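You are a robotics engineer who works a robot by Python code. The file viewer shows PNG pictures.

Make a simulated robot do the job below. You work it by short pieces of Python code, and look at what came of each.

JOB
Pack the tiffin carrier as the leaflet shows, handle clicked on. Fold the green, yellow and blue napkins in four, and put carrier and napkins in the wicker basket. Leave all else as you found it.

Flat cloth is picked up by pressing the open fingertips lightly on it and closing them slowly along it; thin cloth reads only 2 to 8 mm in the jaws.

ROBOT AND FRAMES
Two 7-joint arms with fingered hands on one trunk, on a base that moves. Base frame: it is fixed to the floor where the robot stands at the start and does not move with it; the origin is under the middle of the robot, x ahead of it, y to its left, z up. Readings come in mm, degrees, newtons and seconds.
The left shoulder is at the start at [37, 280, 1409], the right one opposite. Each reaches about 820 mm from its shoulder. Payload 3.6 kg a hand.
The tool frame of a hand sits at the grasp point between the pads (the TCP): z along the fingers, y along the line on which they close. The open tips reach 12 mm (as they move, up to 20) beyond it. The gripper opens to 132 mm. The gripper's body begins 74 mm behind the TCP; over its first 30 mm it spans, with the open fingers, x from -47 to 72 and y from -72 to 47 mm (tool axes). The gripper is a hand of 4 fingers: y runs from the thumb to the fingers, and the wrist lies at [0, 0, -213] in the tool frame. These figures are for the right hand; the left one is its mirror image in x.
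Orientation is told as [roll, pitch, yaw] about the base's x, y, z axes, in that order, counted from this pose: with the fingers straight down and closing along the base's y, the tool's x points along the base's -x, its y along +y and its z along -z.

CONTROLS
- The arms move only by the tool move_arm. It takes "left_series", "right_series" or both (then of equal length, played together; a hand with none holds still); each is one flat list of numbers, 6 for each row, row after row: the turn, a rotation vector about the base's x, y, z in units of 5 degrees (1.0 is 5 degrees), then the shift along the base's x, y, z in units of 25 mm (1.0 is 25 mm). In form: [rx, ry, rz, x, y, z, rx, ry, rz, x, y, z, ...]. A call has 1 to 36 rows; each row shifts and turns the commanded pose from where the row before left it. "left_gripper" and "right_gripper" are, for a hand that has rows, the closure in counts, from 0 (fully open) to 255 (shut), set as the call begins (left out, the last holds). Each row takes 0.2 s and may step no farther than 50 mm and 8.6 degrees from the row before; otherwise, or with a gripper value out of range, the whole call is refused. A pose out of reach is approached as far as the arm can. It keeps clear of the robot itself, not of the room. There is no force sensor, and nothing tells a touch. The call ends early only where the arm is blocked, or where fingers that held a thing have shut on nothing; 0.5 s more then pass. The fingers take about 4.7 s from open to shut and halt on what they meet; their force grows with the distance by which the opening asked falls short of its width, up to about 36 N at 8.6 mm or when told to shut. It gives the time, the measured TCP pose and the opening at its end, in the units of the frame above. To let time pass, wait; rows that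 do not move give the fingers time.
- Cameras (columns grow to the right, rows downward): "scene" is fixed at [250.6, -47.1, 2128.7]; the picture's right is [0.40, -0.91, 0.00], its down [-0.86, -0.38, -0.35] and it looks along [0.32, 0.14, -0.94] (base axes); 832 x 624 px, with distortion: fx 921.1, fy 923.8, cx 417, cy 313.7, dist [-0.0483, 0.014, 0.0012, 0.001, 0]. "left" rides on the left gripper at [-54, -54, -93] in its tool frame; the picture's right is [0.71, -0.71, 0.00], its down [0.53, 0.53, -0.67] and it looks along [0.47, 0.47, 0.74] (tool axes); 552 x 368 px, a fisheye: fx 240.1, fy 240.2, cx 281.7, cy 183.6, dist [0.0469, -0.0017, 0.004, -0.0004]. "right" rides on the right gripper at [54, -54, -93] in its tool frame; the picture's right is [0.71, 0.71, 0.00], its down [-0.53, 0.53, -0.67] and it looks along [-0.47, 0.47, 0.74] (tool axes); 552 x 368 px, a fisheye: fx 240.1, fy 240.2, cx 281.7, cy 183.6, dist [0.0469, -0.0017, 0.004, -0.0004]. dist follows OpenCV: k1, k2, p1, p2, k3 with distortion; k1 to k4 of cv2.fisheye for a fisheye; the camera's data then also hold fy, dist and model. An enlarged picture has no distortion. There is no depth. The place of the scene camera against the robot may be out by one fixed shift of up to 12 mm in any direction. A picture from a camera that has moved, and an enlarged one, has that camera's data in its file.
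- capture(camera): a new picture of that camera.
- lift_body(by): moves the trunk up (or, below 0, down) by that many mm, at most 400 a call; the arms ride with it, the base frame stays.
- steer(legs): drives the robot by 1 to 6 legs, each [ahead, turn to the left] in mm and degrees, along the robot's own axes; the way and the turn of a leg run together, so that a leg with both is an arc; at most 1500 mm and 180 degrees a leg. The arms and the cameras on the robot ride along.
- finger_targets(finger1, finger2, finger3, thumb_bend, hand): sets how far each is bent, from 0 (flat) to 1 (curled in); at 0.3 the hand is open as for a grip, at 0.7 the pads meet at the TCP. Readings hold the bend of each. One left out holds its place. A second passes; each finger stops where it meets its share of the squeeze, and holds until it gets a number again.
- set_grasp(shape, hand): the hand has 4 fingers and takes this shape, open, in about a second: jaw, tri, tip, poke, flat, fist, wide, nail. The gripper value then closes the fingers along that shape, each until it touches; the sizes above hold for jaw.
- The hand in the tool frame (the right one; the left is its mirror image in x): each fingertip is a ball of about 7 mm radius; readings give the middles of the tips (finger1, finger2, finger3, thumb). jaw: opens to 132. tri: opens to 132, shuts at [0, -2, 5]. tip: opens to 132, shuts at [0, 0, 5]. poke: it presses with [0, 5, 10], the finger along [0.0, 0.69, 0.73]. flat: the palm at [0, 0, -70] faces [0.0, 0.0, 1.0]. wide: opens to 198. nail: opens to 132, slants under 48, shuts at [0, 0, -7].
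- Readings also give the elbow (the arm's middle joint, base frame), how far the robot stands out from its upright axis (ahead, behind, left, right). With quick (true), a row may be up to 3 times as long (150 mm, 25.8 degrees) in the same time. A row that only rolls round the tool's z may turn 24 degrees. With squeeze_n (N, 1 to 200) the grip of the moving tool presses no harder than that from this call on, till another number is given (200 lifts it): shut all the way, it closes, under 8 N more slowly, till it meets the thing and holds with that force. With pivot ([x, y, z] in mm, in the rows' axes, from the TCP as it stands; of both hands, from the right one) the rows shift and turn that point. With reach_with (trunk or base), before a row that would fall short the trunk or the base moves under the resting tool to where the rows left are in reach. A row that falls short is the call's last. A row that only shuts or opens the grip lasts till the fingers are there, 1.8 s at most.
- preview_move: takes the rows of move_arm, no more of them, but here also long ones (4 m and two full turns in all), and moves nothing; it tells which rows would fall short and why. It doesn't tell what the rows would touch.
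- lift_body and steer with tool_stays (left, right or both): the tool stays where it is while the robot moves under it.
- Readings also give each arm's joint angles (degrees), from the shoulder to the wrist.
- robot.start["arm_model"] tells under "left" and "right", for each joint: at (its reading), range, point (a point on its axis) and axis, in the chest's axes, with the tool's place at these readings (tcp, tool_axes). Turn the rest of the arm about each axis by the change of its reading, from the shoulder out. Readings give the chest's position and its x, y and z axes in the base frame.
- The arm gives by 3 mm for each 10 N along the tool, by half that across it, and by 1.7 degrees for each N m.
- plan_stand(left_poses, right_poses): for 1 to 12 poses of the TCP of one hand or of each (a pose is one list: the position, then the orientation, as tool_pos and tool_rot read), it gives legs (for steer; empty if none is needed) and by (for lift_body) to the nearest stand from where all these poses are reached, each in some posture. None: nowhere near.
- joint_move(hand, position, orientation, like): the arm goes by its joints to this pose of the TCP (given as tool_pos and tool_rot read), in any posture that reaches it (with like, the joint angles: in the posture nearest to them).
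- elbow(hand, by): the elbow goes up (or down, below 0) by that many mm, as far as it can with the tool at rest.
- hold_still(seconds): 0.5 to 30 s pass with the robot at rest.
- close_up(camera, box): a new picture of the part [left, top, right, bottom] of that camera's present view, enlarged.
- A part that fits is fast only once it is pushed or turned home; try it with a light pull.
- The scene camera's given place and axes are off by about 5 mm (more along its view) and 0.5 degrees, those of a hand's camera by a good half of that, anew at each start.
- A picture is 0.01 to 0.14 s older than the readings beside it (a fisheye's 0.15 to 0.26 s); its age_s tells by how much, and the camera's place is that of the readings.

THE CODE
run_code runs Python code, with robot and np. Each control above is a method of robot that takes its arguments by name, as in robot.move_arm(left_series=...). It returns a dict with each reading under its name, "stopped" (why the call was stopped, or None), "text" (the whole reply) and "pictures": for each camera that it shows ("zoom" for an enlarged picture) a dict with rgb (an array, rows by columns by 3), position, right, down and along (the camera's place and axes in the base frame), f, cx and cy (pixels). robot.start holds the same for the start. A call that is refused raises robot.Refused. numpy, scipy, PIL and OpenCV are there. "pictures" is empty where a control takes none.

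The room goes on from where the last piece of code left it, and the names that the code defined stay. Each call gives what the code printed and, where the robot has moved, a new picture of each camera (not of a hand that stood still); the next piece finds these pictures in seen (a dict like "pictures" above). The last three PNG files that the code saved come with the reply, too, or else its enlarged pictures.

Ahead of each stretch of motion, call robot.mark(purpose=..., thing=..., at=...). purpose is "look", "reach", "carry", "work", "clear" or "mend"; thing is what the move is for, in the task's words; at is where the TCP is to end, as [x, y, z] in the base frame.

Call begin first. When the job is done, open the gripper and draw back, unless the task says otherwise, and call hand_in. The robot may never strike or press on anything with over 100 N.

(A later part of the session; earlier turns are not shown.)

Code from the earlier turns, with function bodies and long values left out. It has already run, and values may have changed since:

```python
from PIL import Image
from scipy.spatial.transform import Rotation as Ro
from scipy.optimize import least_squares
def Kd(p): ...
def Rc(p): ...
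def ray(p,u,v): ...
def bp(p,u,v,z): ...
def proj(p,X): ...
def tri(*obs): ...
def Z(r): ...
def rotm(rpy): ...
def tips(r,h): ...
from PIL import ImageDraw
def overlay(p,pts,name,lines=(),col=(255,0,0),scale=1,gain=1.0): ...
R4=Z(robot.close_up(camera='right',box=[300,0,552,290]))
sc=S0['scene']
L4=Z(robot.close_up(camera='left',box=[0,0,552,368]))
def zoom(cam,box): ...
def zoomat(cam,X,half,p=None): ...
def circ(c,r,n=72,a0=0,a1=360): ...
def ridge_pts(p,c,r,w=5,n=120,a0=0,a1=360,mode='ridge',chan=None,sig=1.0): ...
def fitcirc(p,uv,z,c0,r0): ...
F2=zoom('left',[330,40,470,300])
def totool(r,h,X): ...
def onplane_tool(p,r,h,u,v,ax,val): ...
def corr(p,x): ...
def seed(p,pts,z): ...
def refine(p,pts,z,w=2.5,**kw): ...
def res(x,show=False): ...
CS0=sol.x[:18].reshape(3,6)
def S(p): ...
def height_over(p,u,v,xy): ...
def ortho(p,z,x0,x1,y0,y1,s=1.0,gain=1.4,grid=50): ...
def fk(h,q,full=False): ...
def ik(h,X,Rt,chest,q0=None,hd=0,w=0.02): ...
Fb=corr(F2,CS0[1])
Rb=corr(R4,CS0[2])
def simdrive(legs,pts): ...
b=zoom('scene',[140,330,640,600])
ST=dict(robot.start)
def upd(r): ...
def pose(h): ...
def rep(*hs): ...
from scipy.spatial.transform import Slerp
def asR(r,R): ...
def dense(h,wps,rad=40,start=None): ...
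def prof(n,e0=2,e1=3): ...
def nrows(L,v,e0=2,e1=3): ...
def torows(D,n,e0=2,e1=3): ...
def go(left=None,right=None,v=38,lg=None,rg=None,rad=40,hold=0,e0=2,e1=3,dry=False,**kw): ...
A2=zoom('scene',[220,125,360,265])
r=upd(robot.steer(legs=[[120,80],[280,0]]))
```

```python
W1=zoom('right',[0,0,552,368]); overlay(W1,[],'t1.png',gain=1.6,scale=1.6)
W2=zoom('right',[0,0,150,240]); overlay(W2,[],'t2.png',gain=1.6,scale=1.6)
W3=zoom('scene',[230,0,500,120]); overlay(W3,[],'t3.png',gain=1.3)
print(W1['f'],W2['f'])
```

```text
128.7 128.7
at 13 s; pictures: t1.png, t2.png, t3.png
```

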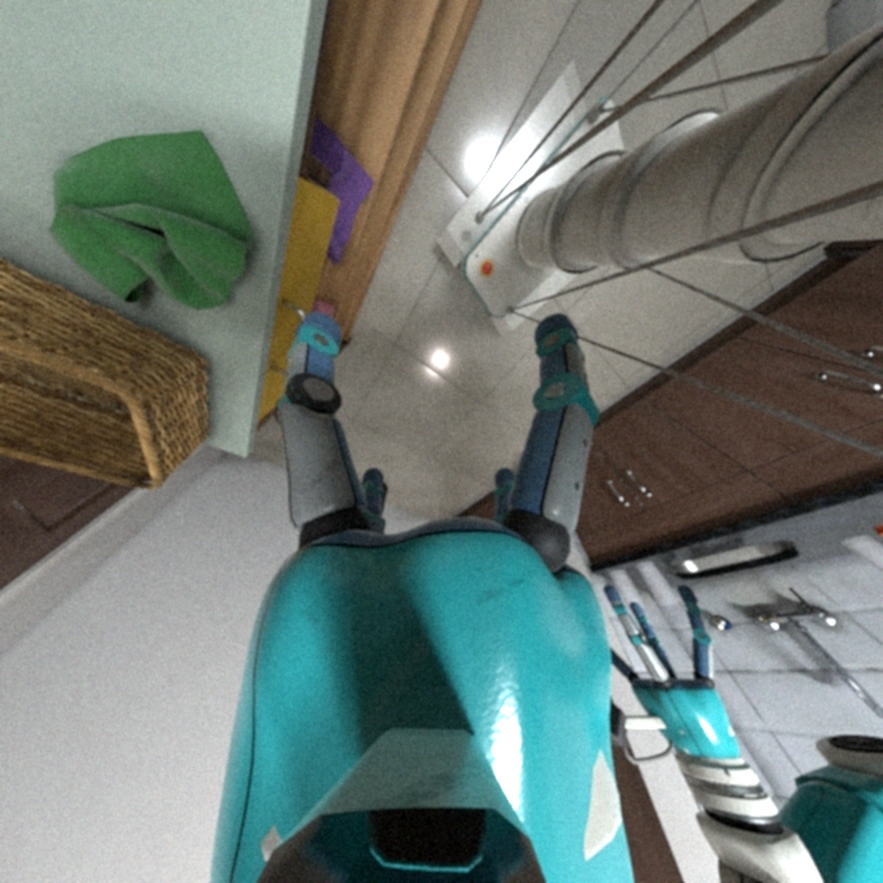

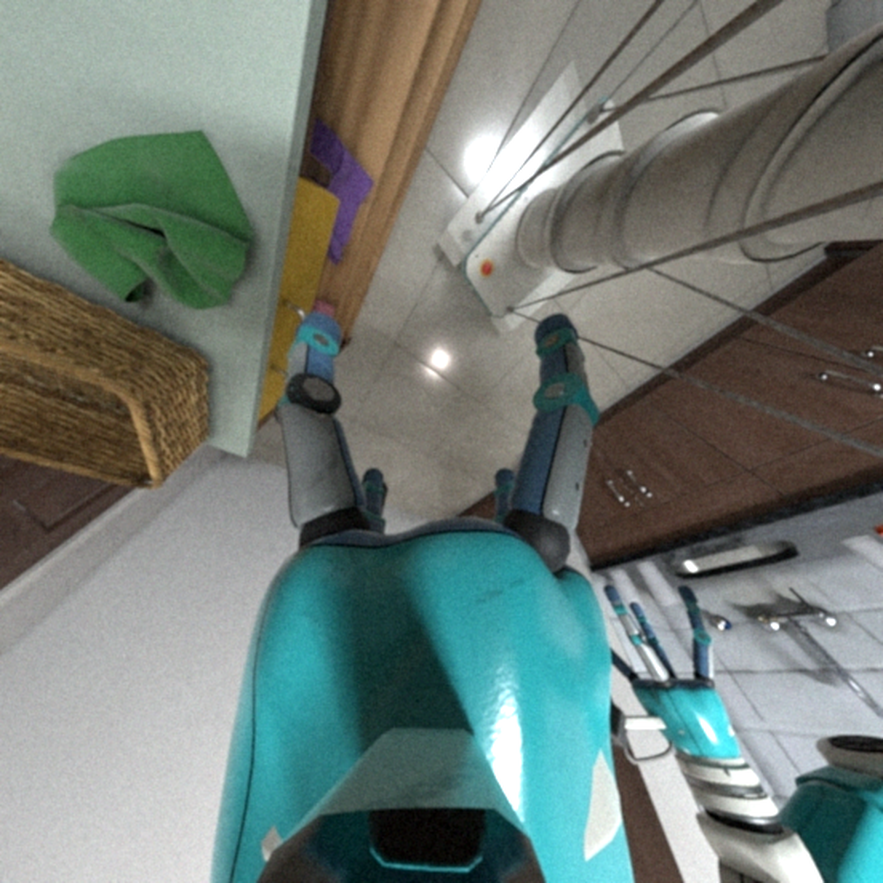

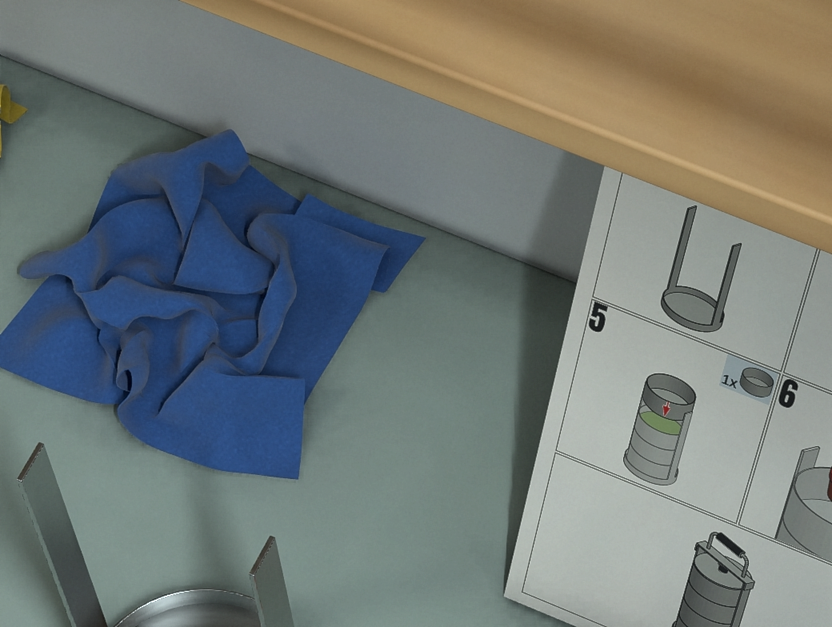

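```python
r=upd(robot.lift_body(by=-93,tool_stays='both')); rep(); print(ST['stands out'])
if not r['stopped']:
    r=upd(robot.elbow(hand='right',by=1215-ST['right_elbow'][2])); rep('right'); print(ST['stands out'])
    r=upd(robot.steer(legs=[[138,0]])); rep(); print(ST['stands out'])
```

```text
left [-33.0, 744.1, 1078.2] [-0.2, -0.1, 78.3] w 132.0 jaw q [64.5, 77.3, -36.0, 127.9, -73.9, 105.8, -22.2] elb [-299.0, 665.0, 1205.1]
right [374.5, 642.4, 1047.8] [-0.1, 1.0, 79.9] w 132.0 jaw q [125.8, 51.4, -105.8, 124.6, 119.3, -61.6, -9.0] elb [613.1, 538.2, 1388.0]
t 14.8 base [188.3, 347.5, 78.3] chest [192.3, 354.3, 1170.0]
[420.0, 260.0, 610.0, 440.0]
right [374.9, 642.0, 1046.9] [-0.1, 0.9, 80.0] w 132.0 jaw q [85.1, 46.2, -58.6, 124.4, 101.0, -99.3, 4.6] elb [654.1, 589.0, 1210.0]
t 16.6 base [188.3, 347.5, 78.3] chest [192.3, 354.4, 1168.7]
[420.0, 260.0, 610.0, 470.0]
left [-6.6, 877.7, 1077.8] [-0.2, -0.1, 78.2] w 132.0 jaw q [64.6, 77.1, -36.1, 127.9, -73.8, 105.9, -22.1] elb [-272.0, 801.0, 1204.0]
right [400.3, 774.9, 1047.0] [-0.1, 0.9, 79.9] w 132.0 jaw q [85.2, 46.2, -58.7, 124.4, 101.1, -99.2, 4.6] elb [680.1, 722.1, 1209.8]
t 18.4 base [216.6, 484.1, 77.9] chest [217.3, 487.7, 1168.6]
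[420.0, 260.0, 610.0, 470.0]
at 18 s; pictures: scene, right, left
```

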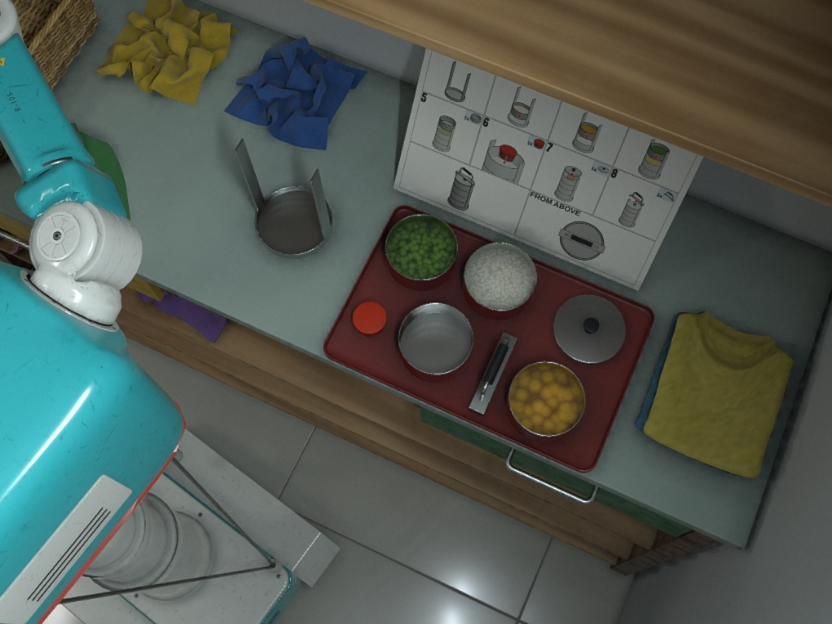

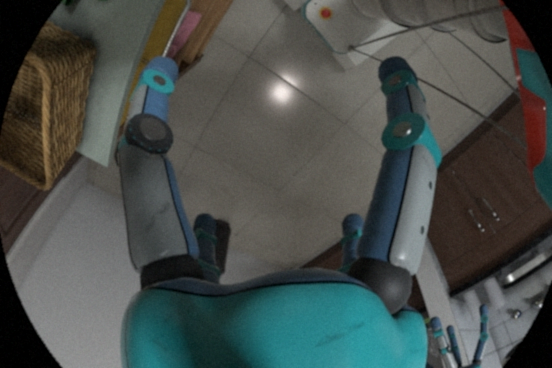

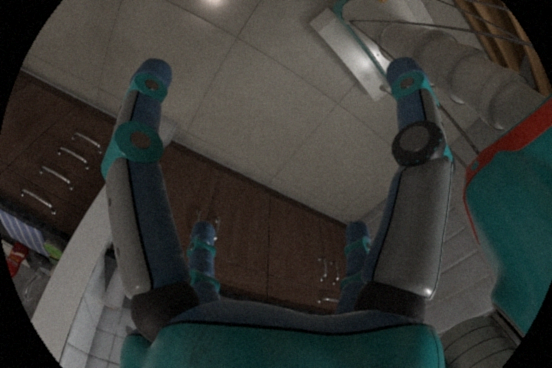

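```python
print([bp(S(seen['scene']),338,548,z) for z in (60,100)])
robot.mark(purpose='reach',thing='rice tin',at=[630,365,1047])
r=upd(robot.steer(legs=[[0,-78.5],[85,0]])); rep(); print(ST['stands out'])
```

```text
[array([384.8, 202.9,  60. ]), array([382.2, 198.1, 100. ])]
left [643.4, 831.8, 1077.7] [-0.2, -0.1, 0.3] w 132.0 jaw q [64.8, 76.9, -36.1, 128.0, -73.8, 106.0, -21.7] elb [513.1, 1077.1, 1204.1]
right [628.4, 412.2, 1046.8] [0.0, 1.0, 2.1] w 132.0 jaw q [85.0, 46.5, -58.6, 124.7, 101.1, -99.2, 4.6] elb [634.0, 128.0, 1210.0]
t 23.5 base [304.8, 533.2, -0.1] chest [309.8, 532.5, 1168.9]
[420.0, 260.0, 610.0, 470.0]
at 24 s; pictures: scene, right, left
```

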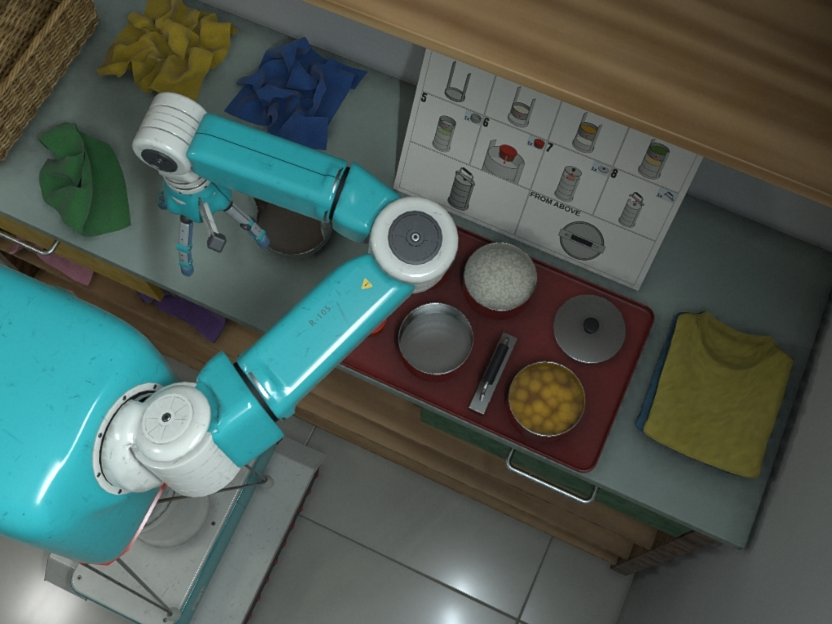

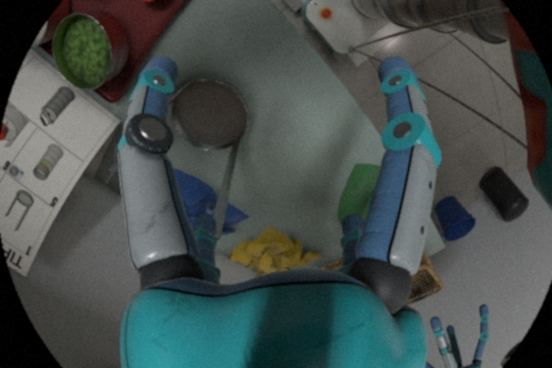

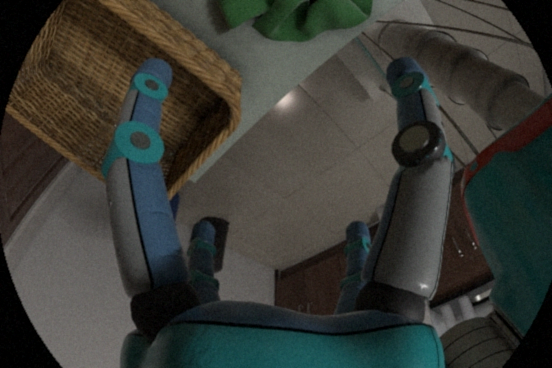

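```python
ST1=dict(ST)
V1=zoom('right',[0,40,130,290]); 
V1b=zoom('right',[0,150,70,290]); 
V2=zoom('right',[160,60,270,240]); V3=zoom('left',[0,0,260,230]); V4=zoom('right',[40,0,150,110]); V5=zoom('left',[200,0,400,70])
V6=zoom('scene',[130,150,300,290])
overlay(V1,[],'t1.png',gain=1.8,scale=1.6); overlay(V2,[],'t2.png',gain=1.8,scale=1.6); overlay(V3,[],'t3.png',gain=1.8,scale=1.6)
```

```text
at 24 s; pictures: t1.png, t2.png, t3.png
```

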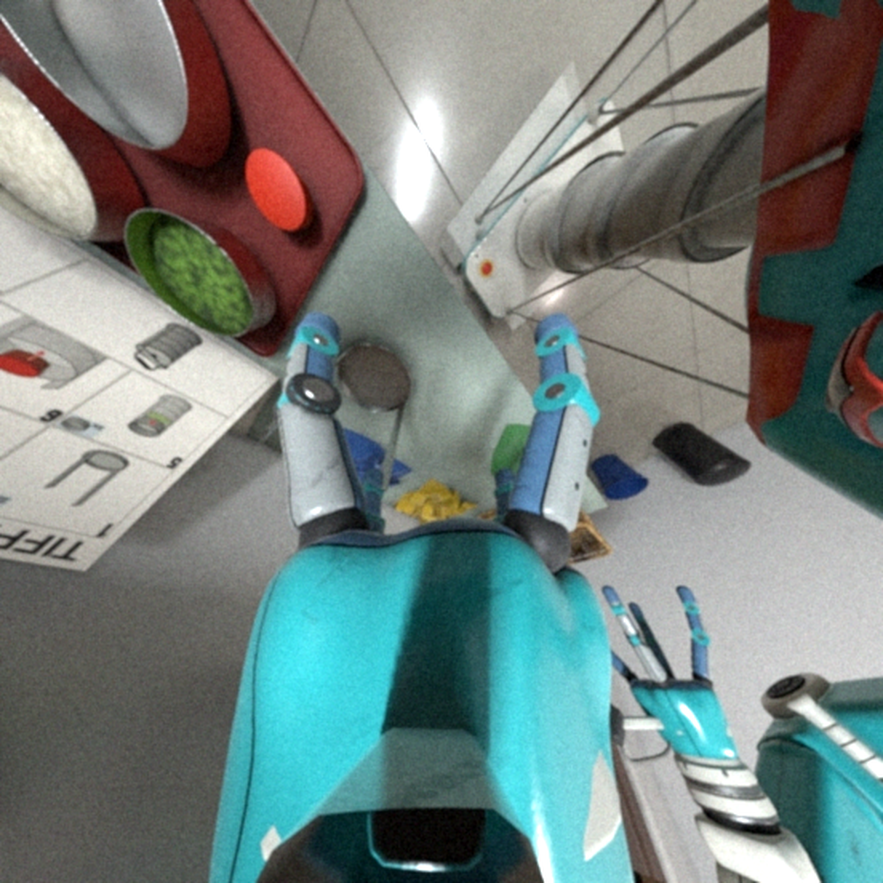

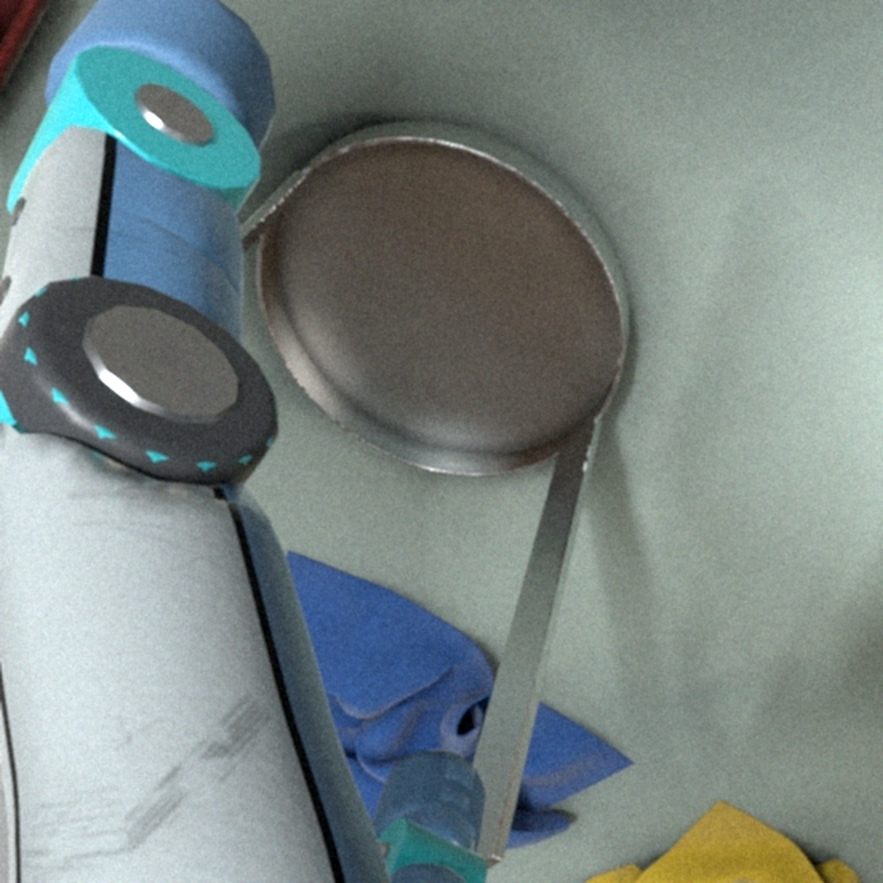

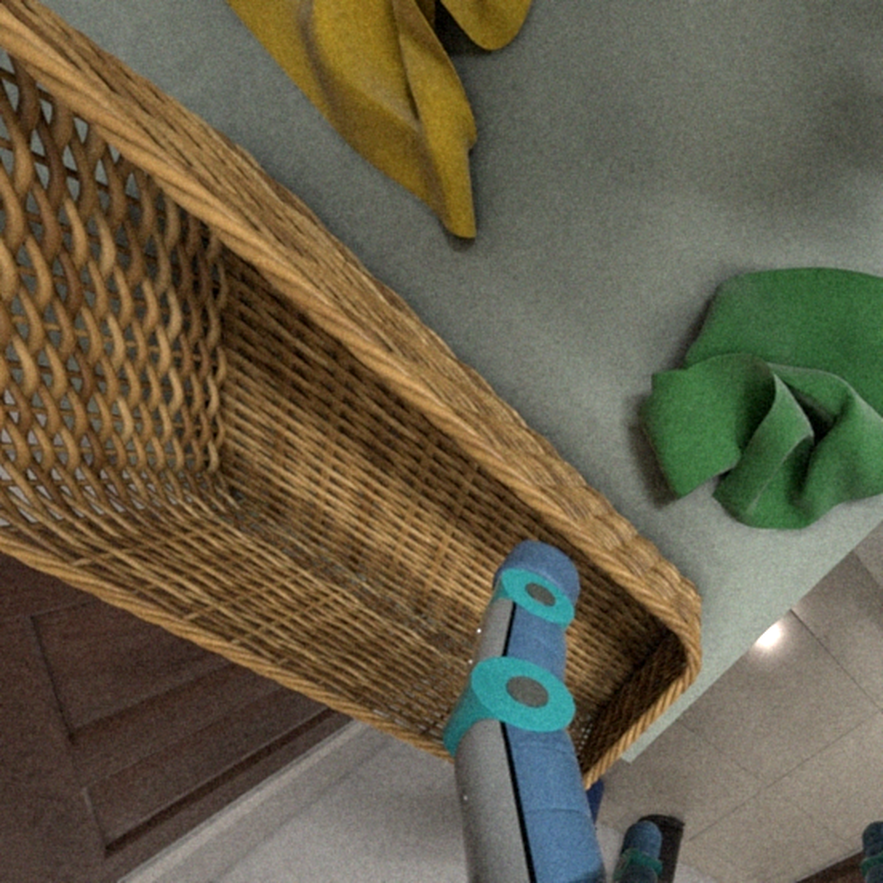

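```python
s=1/1.6
fR=refine(V2,np.array([(420,139),(540,185),(624,330),(590,425),(480,474),(340,425),(262,280),(305,178)])*s,825,w=2)
fS2=refine(S(A2),[(330,315),(440,276),(510,289),(606,410),(520,556),(430,581),(267,440)],825,w=2)
print('tips in scene',proj(S(V6),tips(ST,'right')))
overlay(S(V6),tips(ST,'right'),'t1.png',gain=1.4)
robot.mark(purpose='reach',thing='rice tin',at=[791,55,905])
r=go(right=[([650,230,1030],[0,0,-20]),([785,60,960],[0,0,-45]),([791,55,905],[0,0,-45])],rad=80); rep('right')
P1=zoom('right',[130,0,430,270]); ST2=dict(ST); overlay(P1,[],'t2.png',gain=1.6,scale=1.6,lines=[circ([791,55,854],54.4)])
P2=zoom('right',[0,0,552,368]); overlay(P2,[],'t3.png',gain=1.6,scale=1.6)
```

```text
circle [753.1 395.3 825. ] 57.5 0.19 97 120
  circle [761.1 390.5 825. ] 59.47 0.14 89 120
tips in scene [[303.5 541.3]
 [191.5 251.5]
 [516.8 132.8]
 [636.1 418.7]]
right [790.3, 55.2, 906.8] [-0.2, 0.1, -44.8] w 132.0 jaw q [56.7, 74.5, -59.4, 82.4, 88.4, -82.4, -25.8] elb [510.9, -12.0, 1161.0]
t 27.6 base [304.6, 533.3, -0.1] chest [309.0, 533.0, 1169.5]
at 28 s; pictures: scene, right, t1.png, t2.png, t3.png
```

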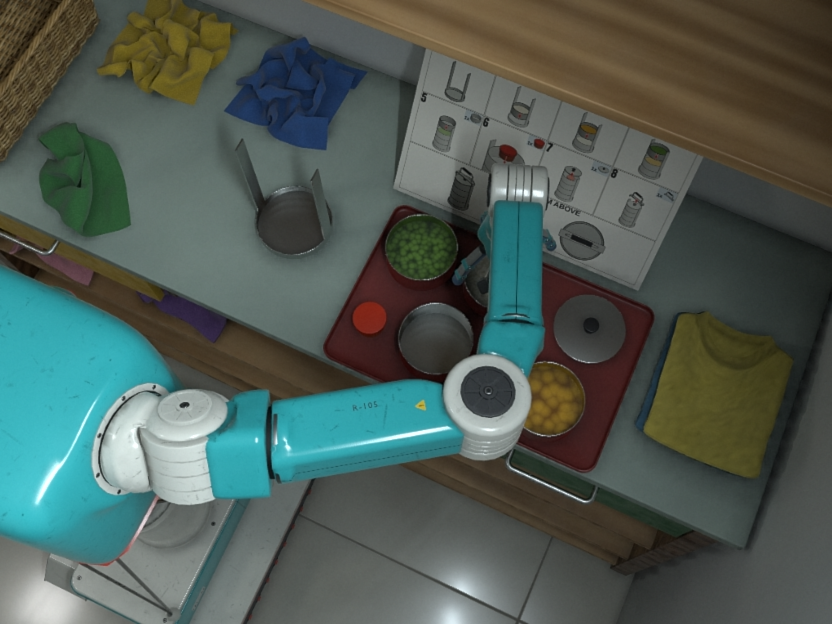

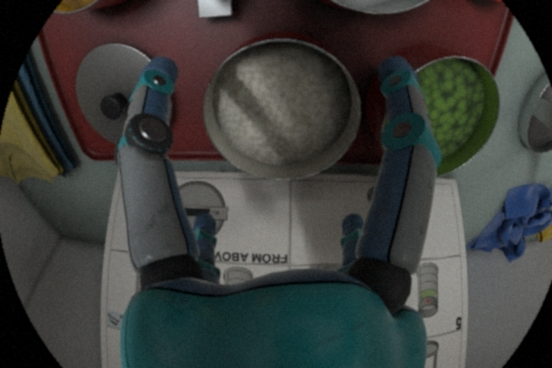

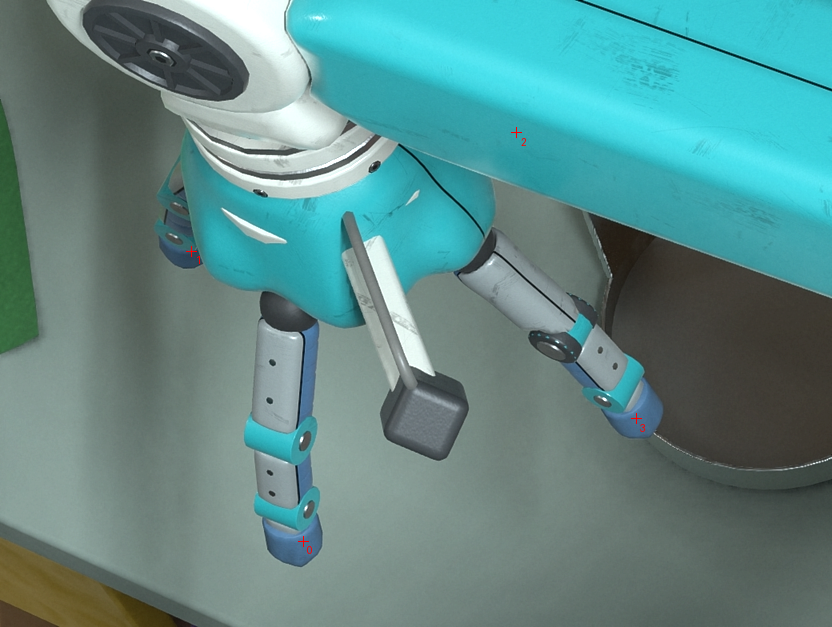

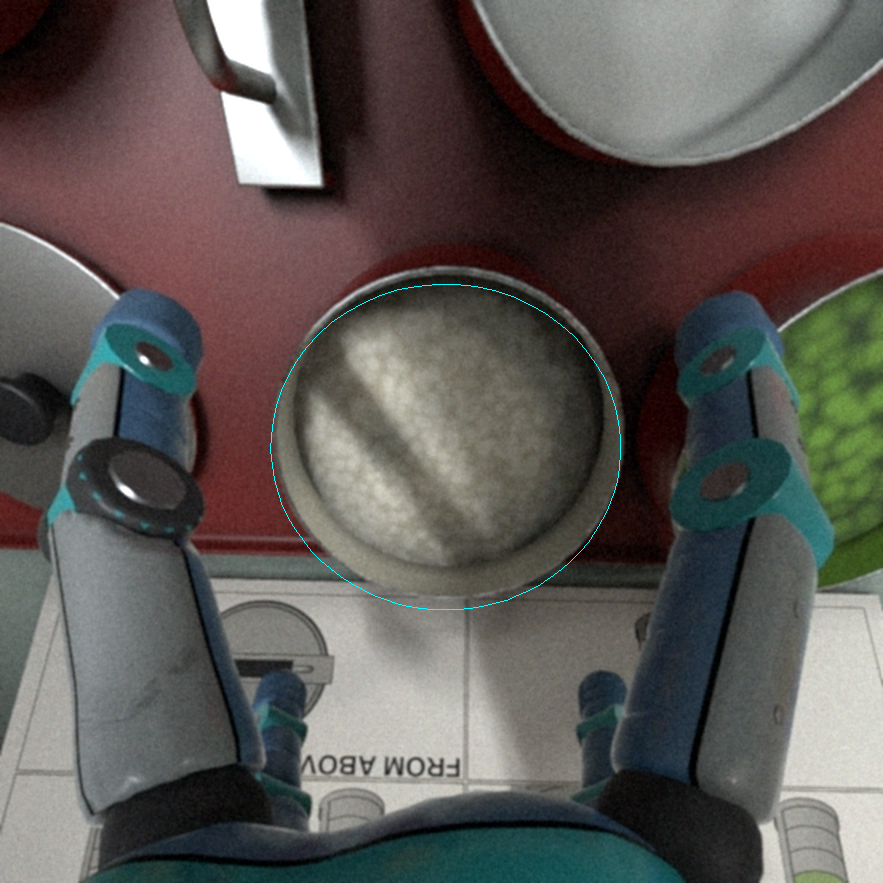

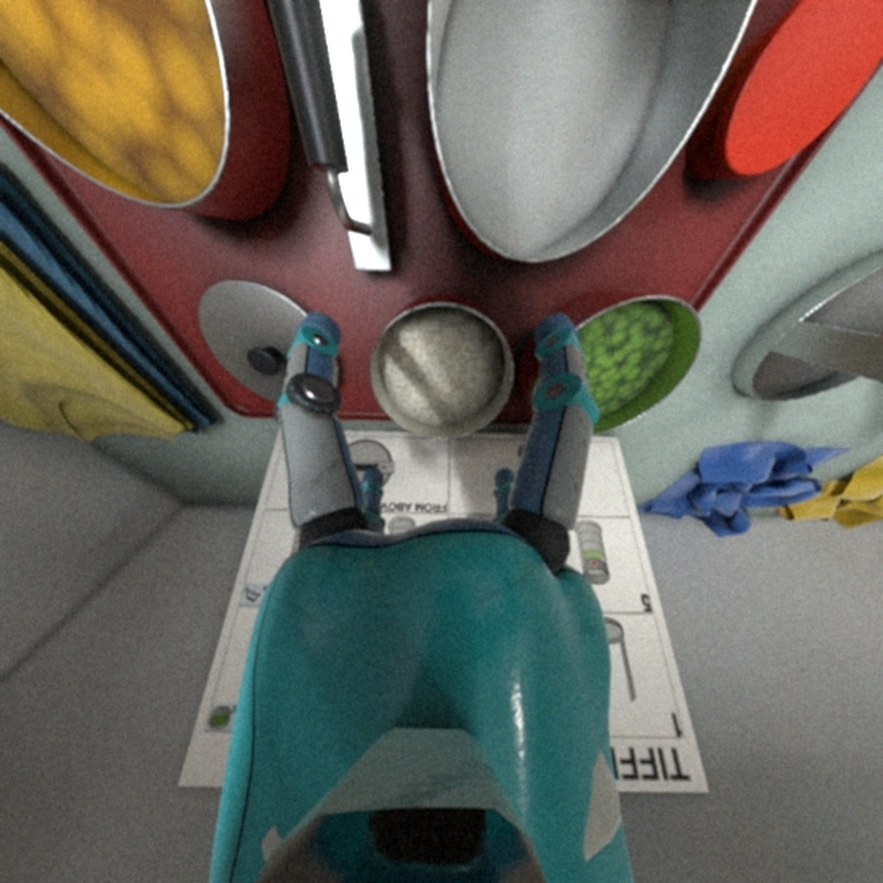

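```python
def sph(p,X,r,n=40):
    d=X-p['position']; D=np.linalg.norm(d); d/=D; a=np.cross(d,[0,0,1.]); a/=np.linalg.norm(a); b=np.cross(d,a); t=np.linspace(0,2*np.pi,n)[:,None]
    return X+r*(a*np.cos(t)+b*np.sin(t))
Q1=zoom('right',[130,45,195,110]); Q2=zoom('right',[365,45,430,110]); Q3=zoom('right',[180,200,230,250]); Q4=zoom('right',[330,200,380,250])
def montage(items,name,cols=2):
    ims=[]
    for p,pts,lines,gain in items:
        overlay(p,pts,'_m.png',lines=lines,gain=gain); ims.append(Image.open('_m.png').copy())
    import os; os.remove('_m.png')
    w=max(i.width for i in ims);hh=max(i.height for i in ims); M=Image.new('RGB',(w*cols,hh*((len(ims)+cols-1)//cols)))
    for k,i in enumerate(ims): M.paste(i,(k%cols*w,k//cols*hh))
    M.save(name)
tp=tips(ST,'right'); print(ST['right_fingertips'])
montage([(q,tp,[sph(q,t,7) for t in tp],2.2) for q in (Q1,Q2,Q3,Q4)],'t1.png')
s=1/1.6
c_rice=refine(P1,np.array([(445,268),(560,310),(623,435),(560,560),(445,597),(330,560),(277,440),(320,322)])*s,854,w=2)
c_emp=refine(P2,np.array([(430,30),(440,160),(490,243),(530,262),(600,238),(700,110),(752,10)])*s,854,w=2)
c_gr=refine(P2,np.array([(590,320),(660,297),(700,325),(670,390),(610,428)])*s,854,w=2)
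c_ye=refine(P2,np.array([(10,125),(90,183),(170,206),(220,170),(228,100),(212,10)])*s,854,w=2)
```

```text
[[71.2, -0.7, 4.9], [-0.4, 72.1, 4.3], [-72.5, 0.5, 4.9], [0.4, -73.0, 4.6]]
  circle [786.2  56.5 854. ] 52.52 0.25 96 120
  circle [659.9 103.7 854. ] 53.52 0.1 67 67
  circle [782.3 182.  854. ] 53.87 0.62 59 120
  circle [643.5 -72.7 854. ] 51.98 0.06 45 45
at 28 s; pictures: t1.png
```

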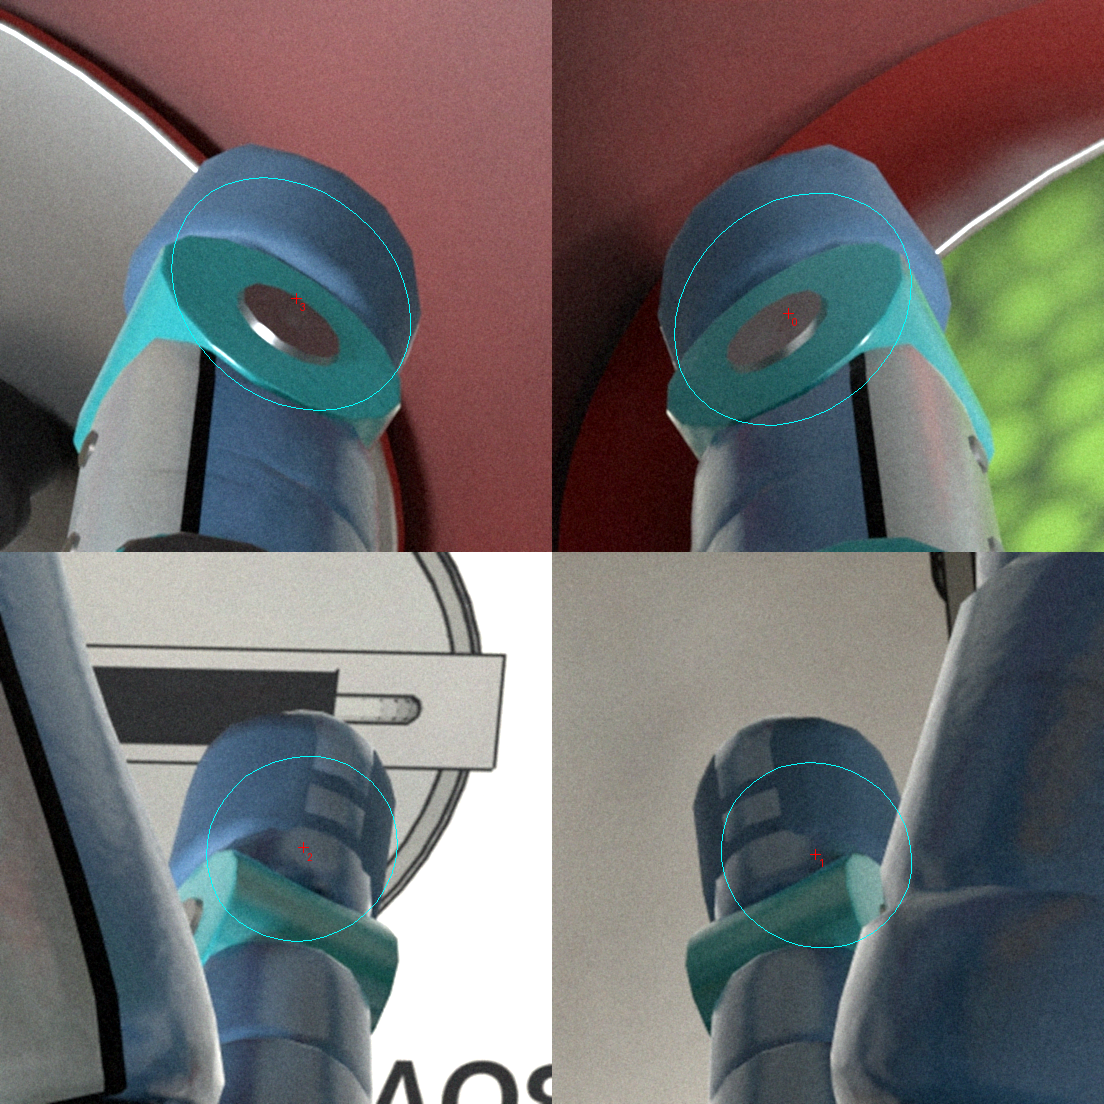

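```python
def grip(h,val,n=1,**kw):
    return upd(robot.move_arm(**{h+'_series':[0]*6*n,h+'_gripper':int(val)},**kw))
robot.mark(purpose='reach',thing='rice tin',at=[789.5,56.5,845])
r=go(right=[([789.5,56.5,875],[0,0,-45]),([789.5,56.5,845],None)],v=22)
r=grip('right',255,squeeze_n=20); rep('right'); print(ST['right_fingertips'],ST['right_bend'])
H1=zoom('right',[130,0,430,270]); overlay(H1,[],'t1.png',gain=1.6,scale=1.6,lines=[circ([789.5,56.5,850],54.4)])
```

```text
right [789.3, 55.9, 845.2] [0.2, -0.1, -45.3] w 104.4 jaw q [51.6, 70.5, -60.7, 79.3, 85.0, -75.8, -25.9] elb [514.0, -7.0, 1130.9]
t 30.9 base [304.6, 533.3, -0.1] chest [309.0, 533.0, 1169.5]
[[59.3, 0.2, 6.3], [0.2, 57.9, 6.1], [-57.1, 0.2, 6.5], [0.2, -58.2, 5.8]] [0.38, 0.39, 0.39, 0.39]
at 31 s; pictures: scene, right, t1.png
```

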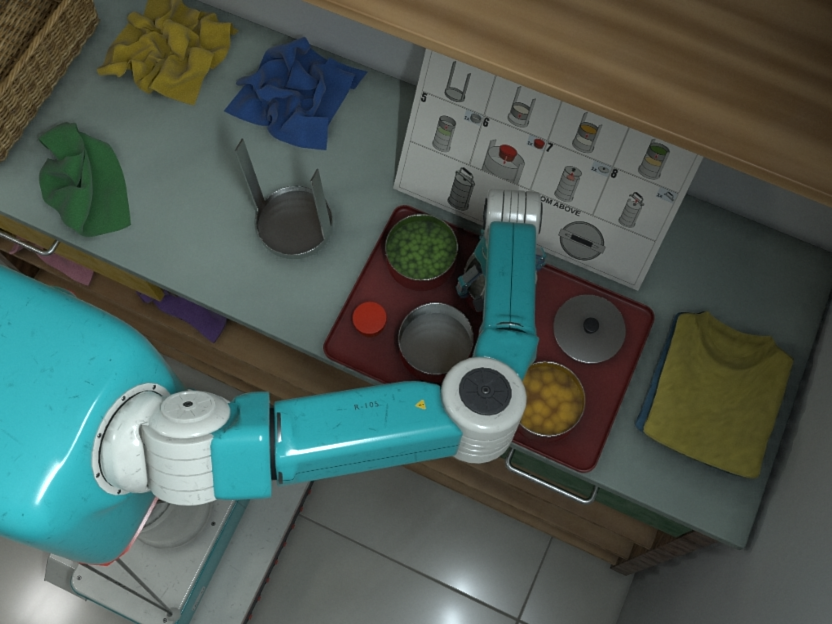

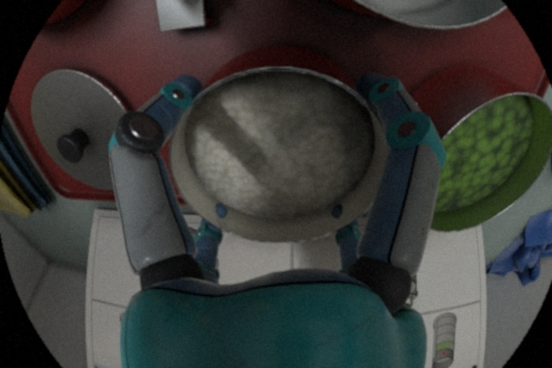

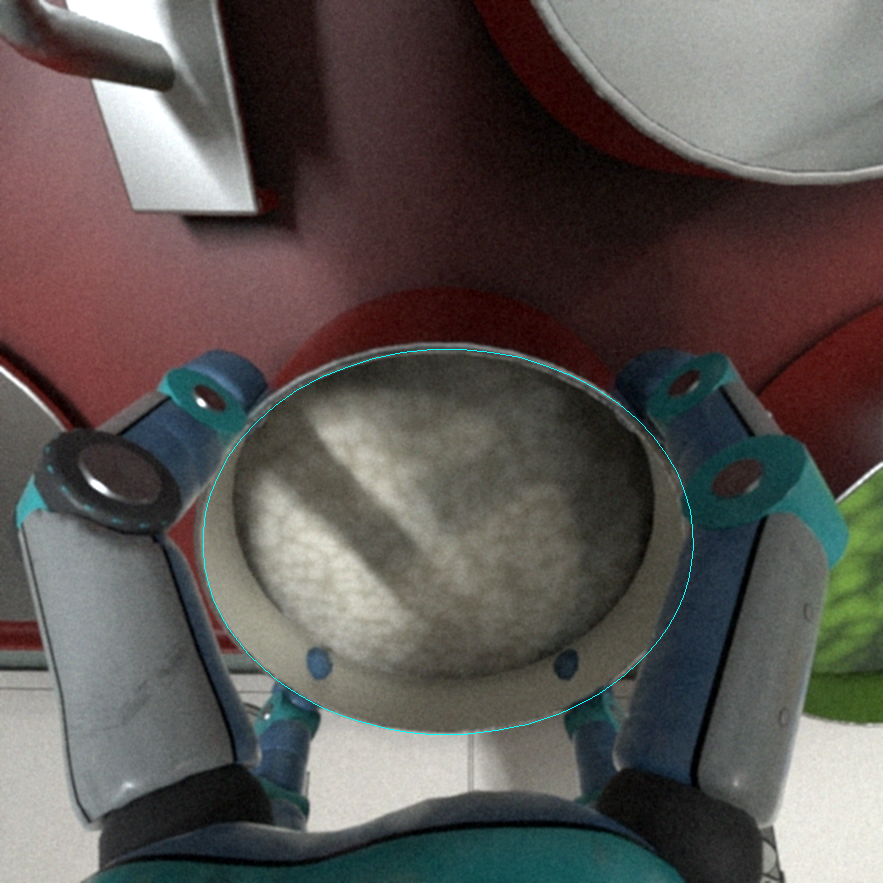

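```python
robot.mark(purpose='carry',thing='rice tin',at=[758,392,1072])
r=go(right=[([789,56,930],[0,0,-45]),([765,230,1072],None),([758,392,1072],None)],rad=70,v=34); rep('right'); print(ST['right_fingertips'])
H2=zoom('right',[130,0,430,270]); ST3=dict(ST)
overlay(H2,[],'t1.png',gain=1.6,scale=1.6,lines=[circ([759,392,822],59.5)])
K2=zoom('scene',[170,100,350,270]); overlay(K2,[],'t2.png',gain=1.4)
```

```text
right [758.0, 392.6, 1071.7] [-0.2, -0.1, -44.6] w 103.9 jaw q [89.8, 46.3, -63.0, 96.9, 98.3, -100.4, 25.0] elb [635.0, 137.1, 1232.0]
t 34.8 base [304.6, 533.3, -0.1] chest [309.3, 533.3, 1168.3]
[[59.3, 0.2, 6.3], [0.2, 57.9, 6.1], [-57.1, 0.2, 6.5], [0.2, -58.2, 5.8]]
at 35 s; pictures: scene, right, t1.png, t2.png
```

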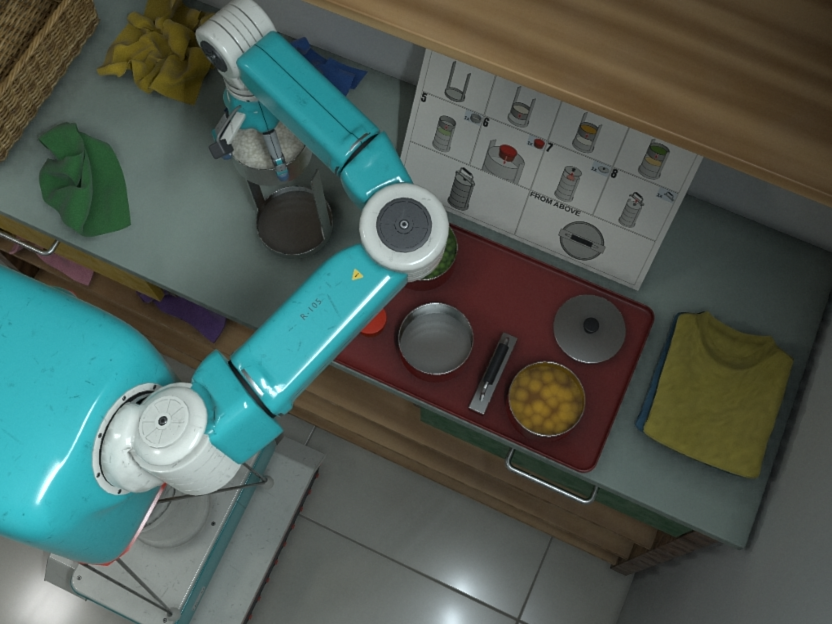

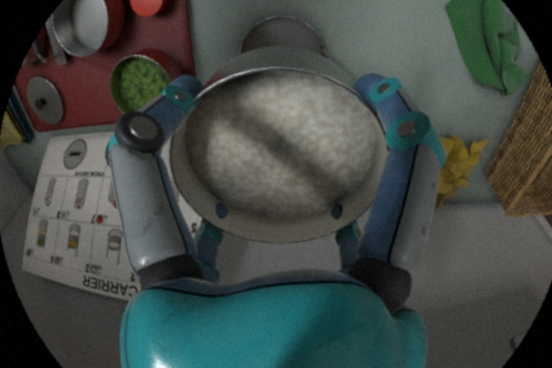

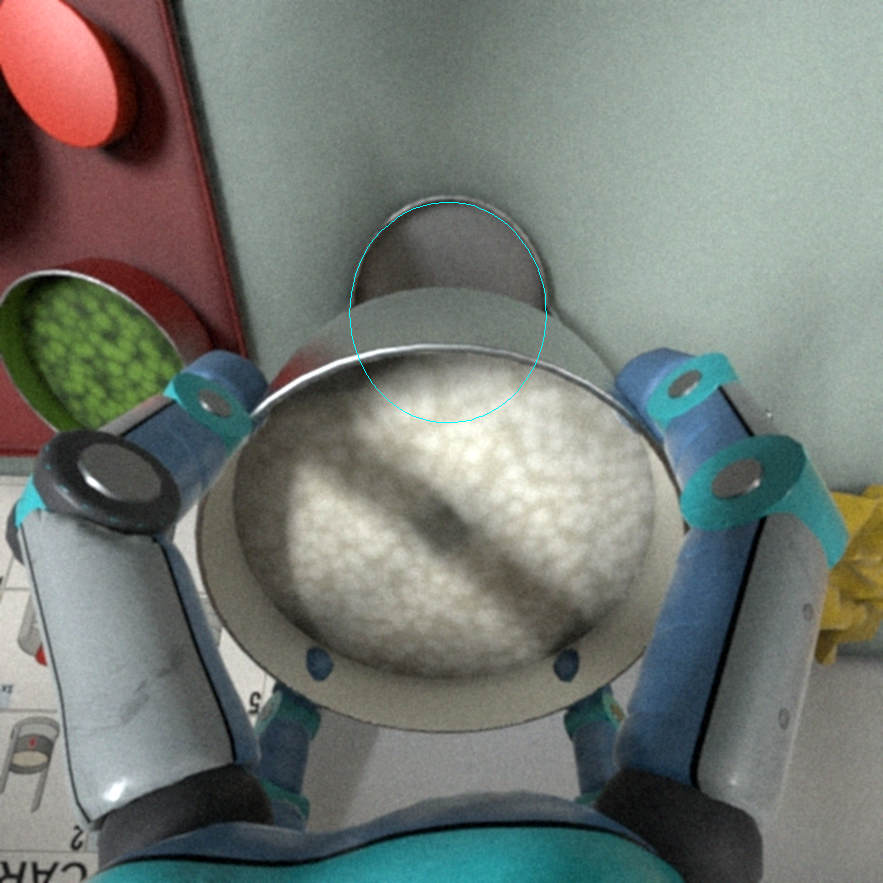

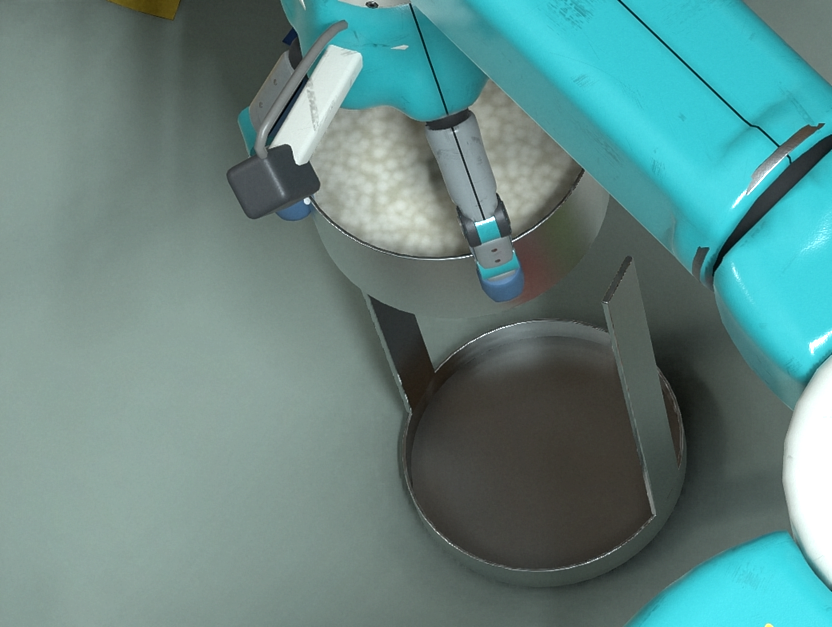

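```python
def fit3(p,uv,c0,R):
    def f(x):
        P=np.array([bp(p,u,v,x[2]) for u,v in uv]); return np.hypot(P[:,0]-x[0],P[:,1]-x[1])-R
    s=least_squares(f,c0,loss='cauchy',f_scale=0.3); return s.x,round(float(np.median(np.abs(s.fun))),2)
s=1/1.6
H3=zoom('right',[230,0,340,80]); 
uvA=ridge_pts(H2,[756.5,391.5,1077],54.4,w=2.5,a0=140,a1=220,n=40)
uvB=ridge_pts(H2,[756.5,391.5,1077],55,w=2,a0=-30,a1=30,n=30,mode='edge'); uvC=ridge_pts(H2,[756.5,391.5,1077],55,w=2,a0=-110,a1=-60,n=30,mode='edge')
print('tin near arc',fit3(H2,uvA,[758,392,1077],54.4))
print('tin all',fit3(H2,np.r_[uvA,uvB,uvC],[758,392,1077],54.7))
uvr=ridge_pts(H3,[757,394,820],59.5,w=4,a0=100,a1=260,n=60)
print('ring',fit3(H3,uvr,[757,394,820],59.5),fitcirc(H3,uvr,820,[757,394],59.5),fitcirc(H3,uvr,815,[757,394],59.5))
tS=refine(S(K2),[(318,208),(360,242),(440,258),(535,228),(583,173)],1080.5,w=2,a0=130,a1=290)
for z in (1077,1080.5,1084): print(z,fitcirc(S(K2),tS[0],z,[760,390],54.4))
LF=zoom('right',[15,170,150,305])
montage([(H3,[],[circ(fit3(H3,uvr,[757,394,820],59.5)[0],59.5)],1.8),(dict(LF,rgb=LF['rgb'][::-1,::-1]),[],[],1.8)],'t1.png')
```

```text
tin near arc (array([ 757.3,  391.9, 1078.5]), 0.03)
tin all (array([ 758.1,  391.7, 1076.1]), 0.1)
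ring (array([757.1, 392.9, 815.5]), 0.07) (array([756.1, 392.9,  58.7]), np.float64(0.07301205459847537)) (array([757.2, 392.9,  59.6]), np.float64(0.07404804864660974))
  circle [ 761.3  394.8 1080.5] 55.46 0.19 86 120
1077 (array([762.9, 396.2,  55.5]), np.float64(0.08709492782951145))
1080.5 (array([761.2, 394.7,  55.3]), np.float64(0.08685728457315278))
1084 (array([759.5, 393.2,  55.1]), np.float64(0.08661932080499213))
at 35 s; pictures: t1.png
```

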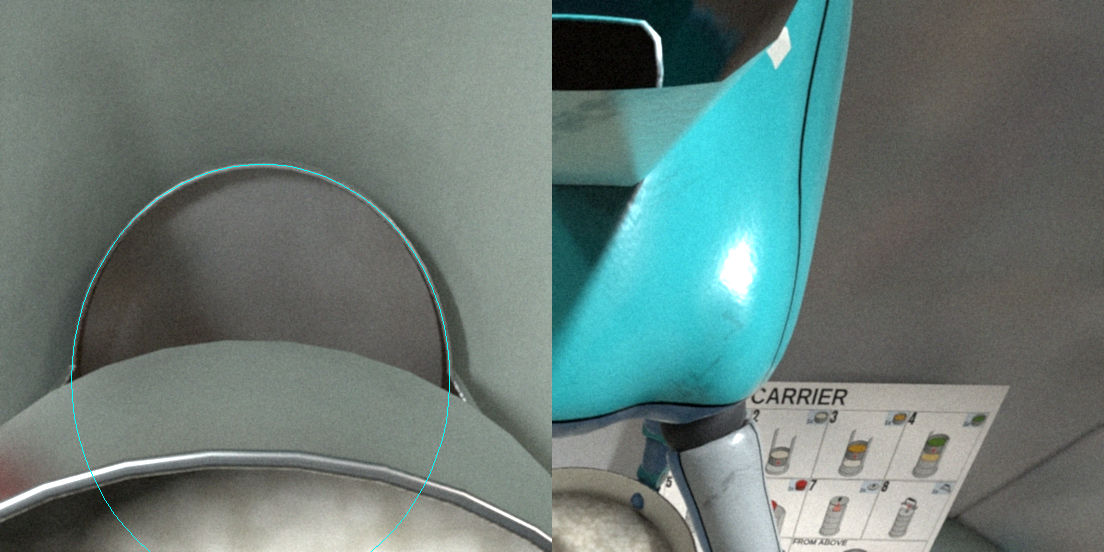

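```python
H4=zoom('right',[100,40,190,125]); H5=zoom('right',[30,0,180,70]); H6=zoom('right',[15,65,75,135]); H7=zoom('right',[420,0,552,220])
def cpts(p,c,r,w=4,a0=0,a1=360,n=90,mode='ridge',tol=0.5,chan=None,show=True):
    c=np.array(c,float)
    for ww in (w,2):
        uv=ridge_pts(p,c,r,w=ww,a0=a0,a1=a1,n=n,mode=mode,chan=chan); x,e=fitcirc(p,uv,c[2],c,r); c=np.array([x[0],x[1],c[2]]); r=x[2]
    P=np.array([bp(p,u,v,c[2]) for u,v in uv]); ok=np.abs(np.hypot(P[:,0]-c[0],P[:,1]-c[1])-r)<tol
    if show: print('  c',c,round(r,2),round(e,2),ok.sum(),len(ok))
    return uv[ok],c,r
g4=cpts(H4,[784,184,848],54.4); e4=cpts(H5,[659,106,848],54.4); r4=cpts(H5,[656,214,826],25.4,mode='edge',chan=(1,0,0)); l4=cpts(H6,[778,-96,806],55,w=6,mode='edge',chan=(0,1,0))
g1=cpts(V4,[780,188,852],53,w=5)
def dots(p,uv): return [bp(p,u,v,850) for u,v in uv]
def show(items,name,cols=2,gain=1.7):
    ims=[]
    for p,uvs in items:
        im=Image.fromarray(np.clip(p['rgb']*float(gain),0,255).astype(np.uint8)); d=ImageDraw.Draw(im)
        for uv in uvs:
            for u,v in uv: d.ellipse([u-1,v-1,u+1,v+1],fill=(0,255,255))
        ims.append(im)
    w=max(i.width for i in ims);hh=max(i.height for i in ims); M=Image.new('RGB',(w*min(cols,len(ims)),hh*((len(ims)+cols-1)//cols)))
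    for k,i in enumerate(ims): M.paste(i,(k%cols*w,k//cols*hh))
    M.save(name)
show([(H4,[g4[0]]),(H5,[e4[0],r4[0]]),(H6,[l4[0]]),(V4,[g1[0]])],'t1.png')
K3=zoom('scene',[225,140,335,222]); overlay(K3,[],'t2.png',gain=2,scale=1.4)
overlay(H7,[],'t3.png',gain=1.8,scale=1.6)
```

```text
c [782.7 182.7 848. ] 54.1 0.23 60 90
  c [658.2 103.1 848. ] 54.24 0.13 89 90
  c [654.1 209.8 826. ] 25.21 0.09 90 90
  c [780.2 -96.5 806. ] 55.17 0.21 69 90
  c [785.2 188.4 852. ] 53.8 0.15 84 90
at 35 s; pictures: t1.png, t2.png, t3.png
```

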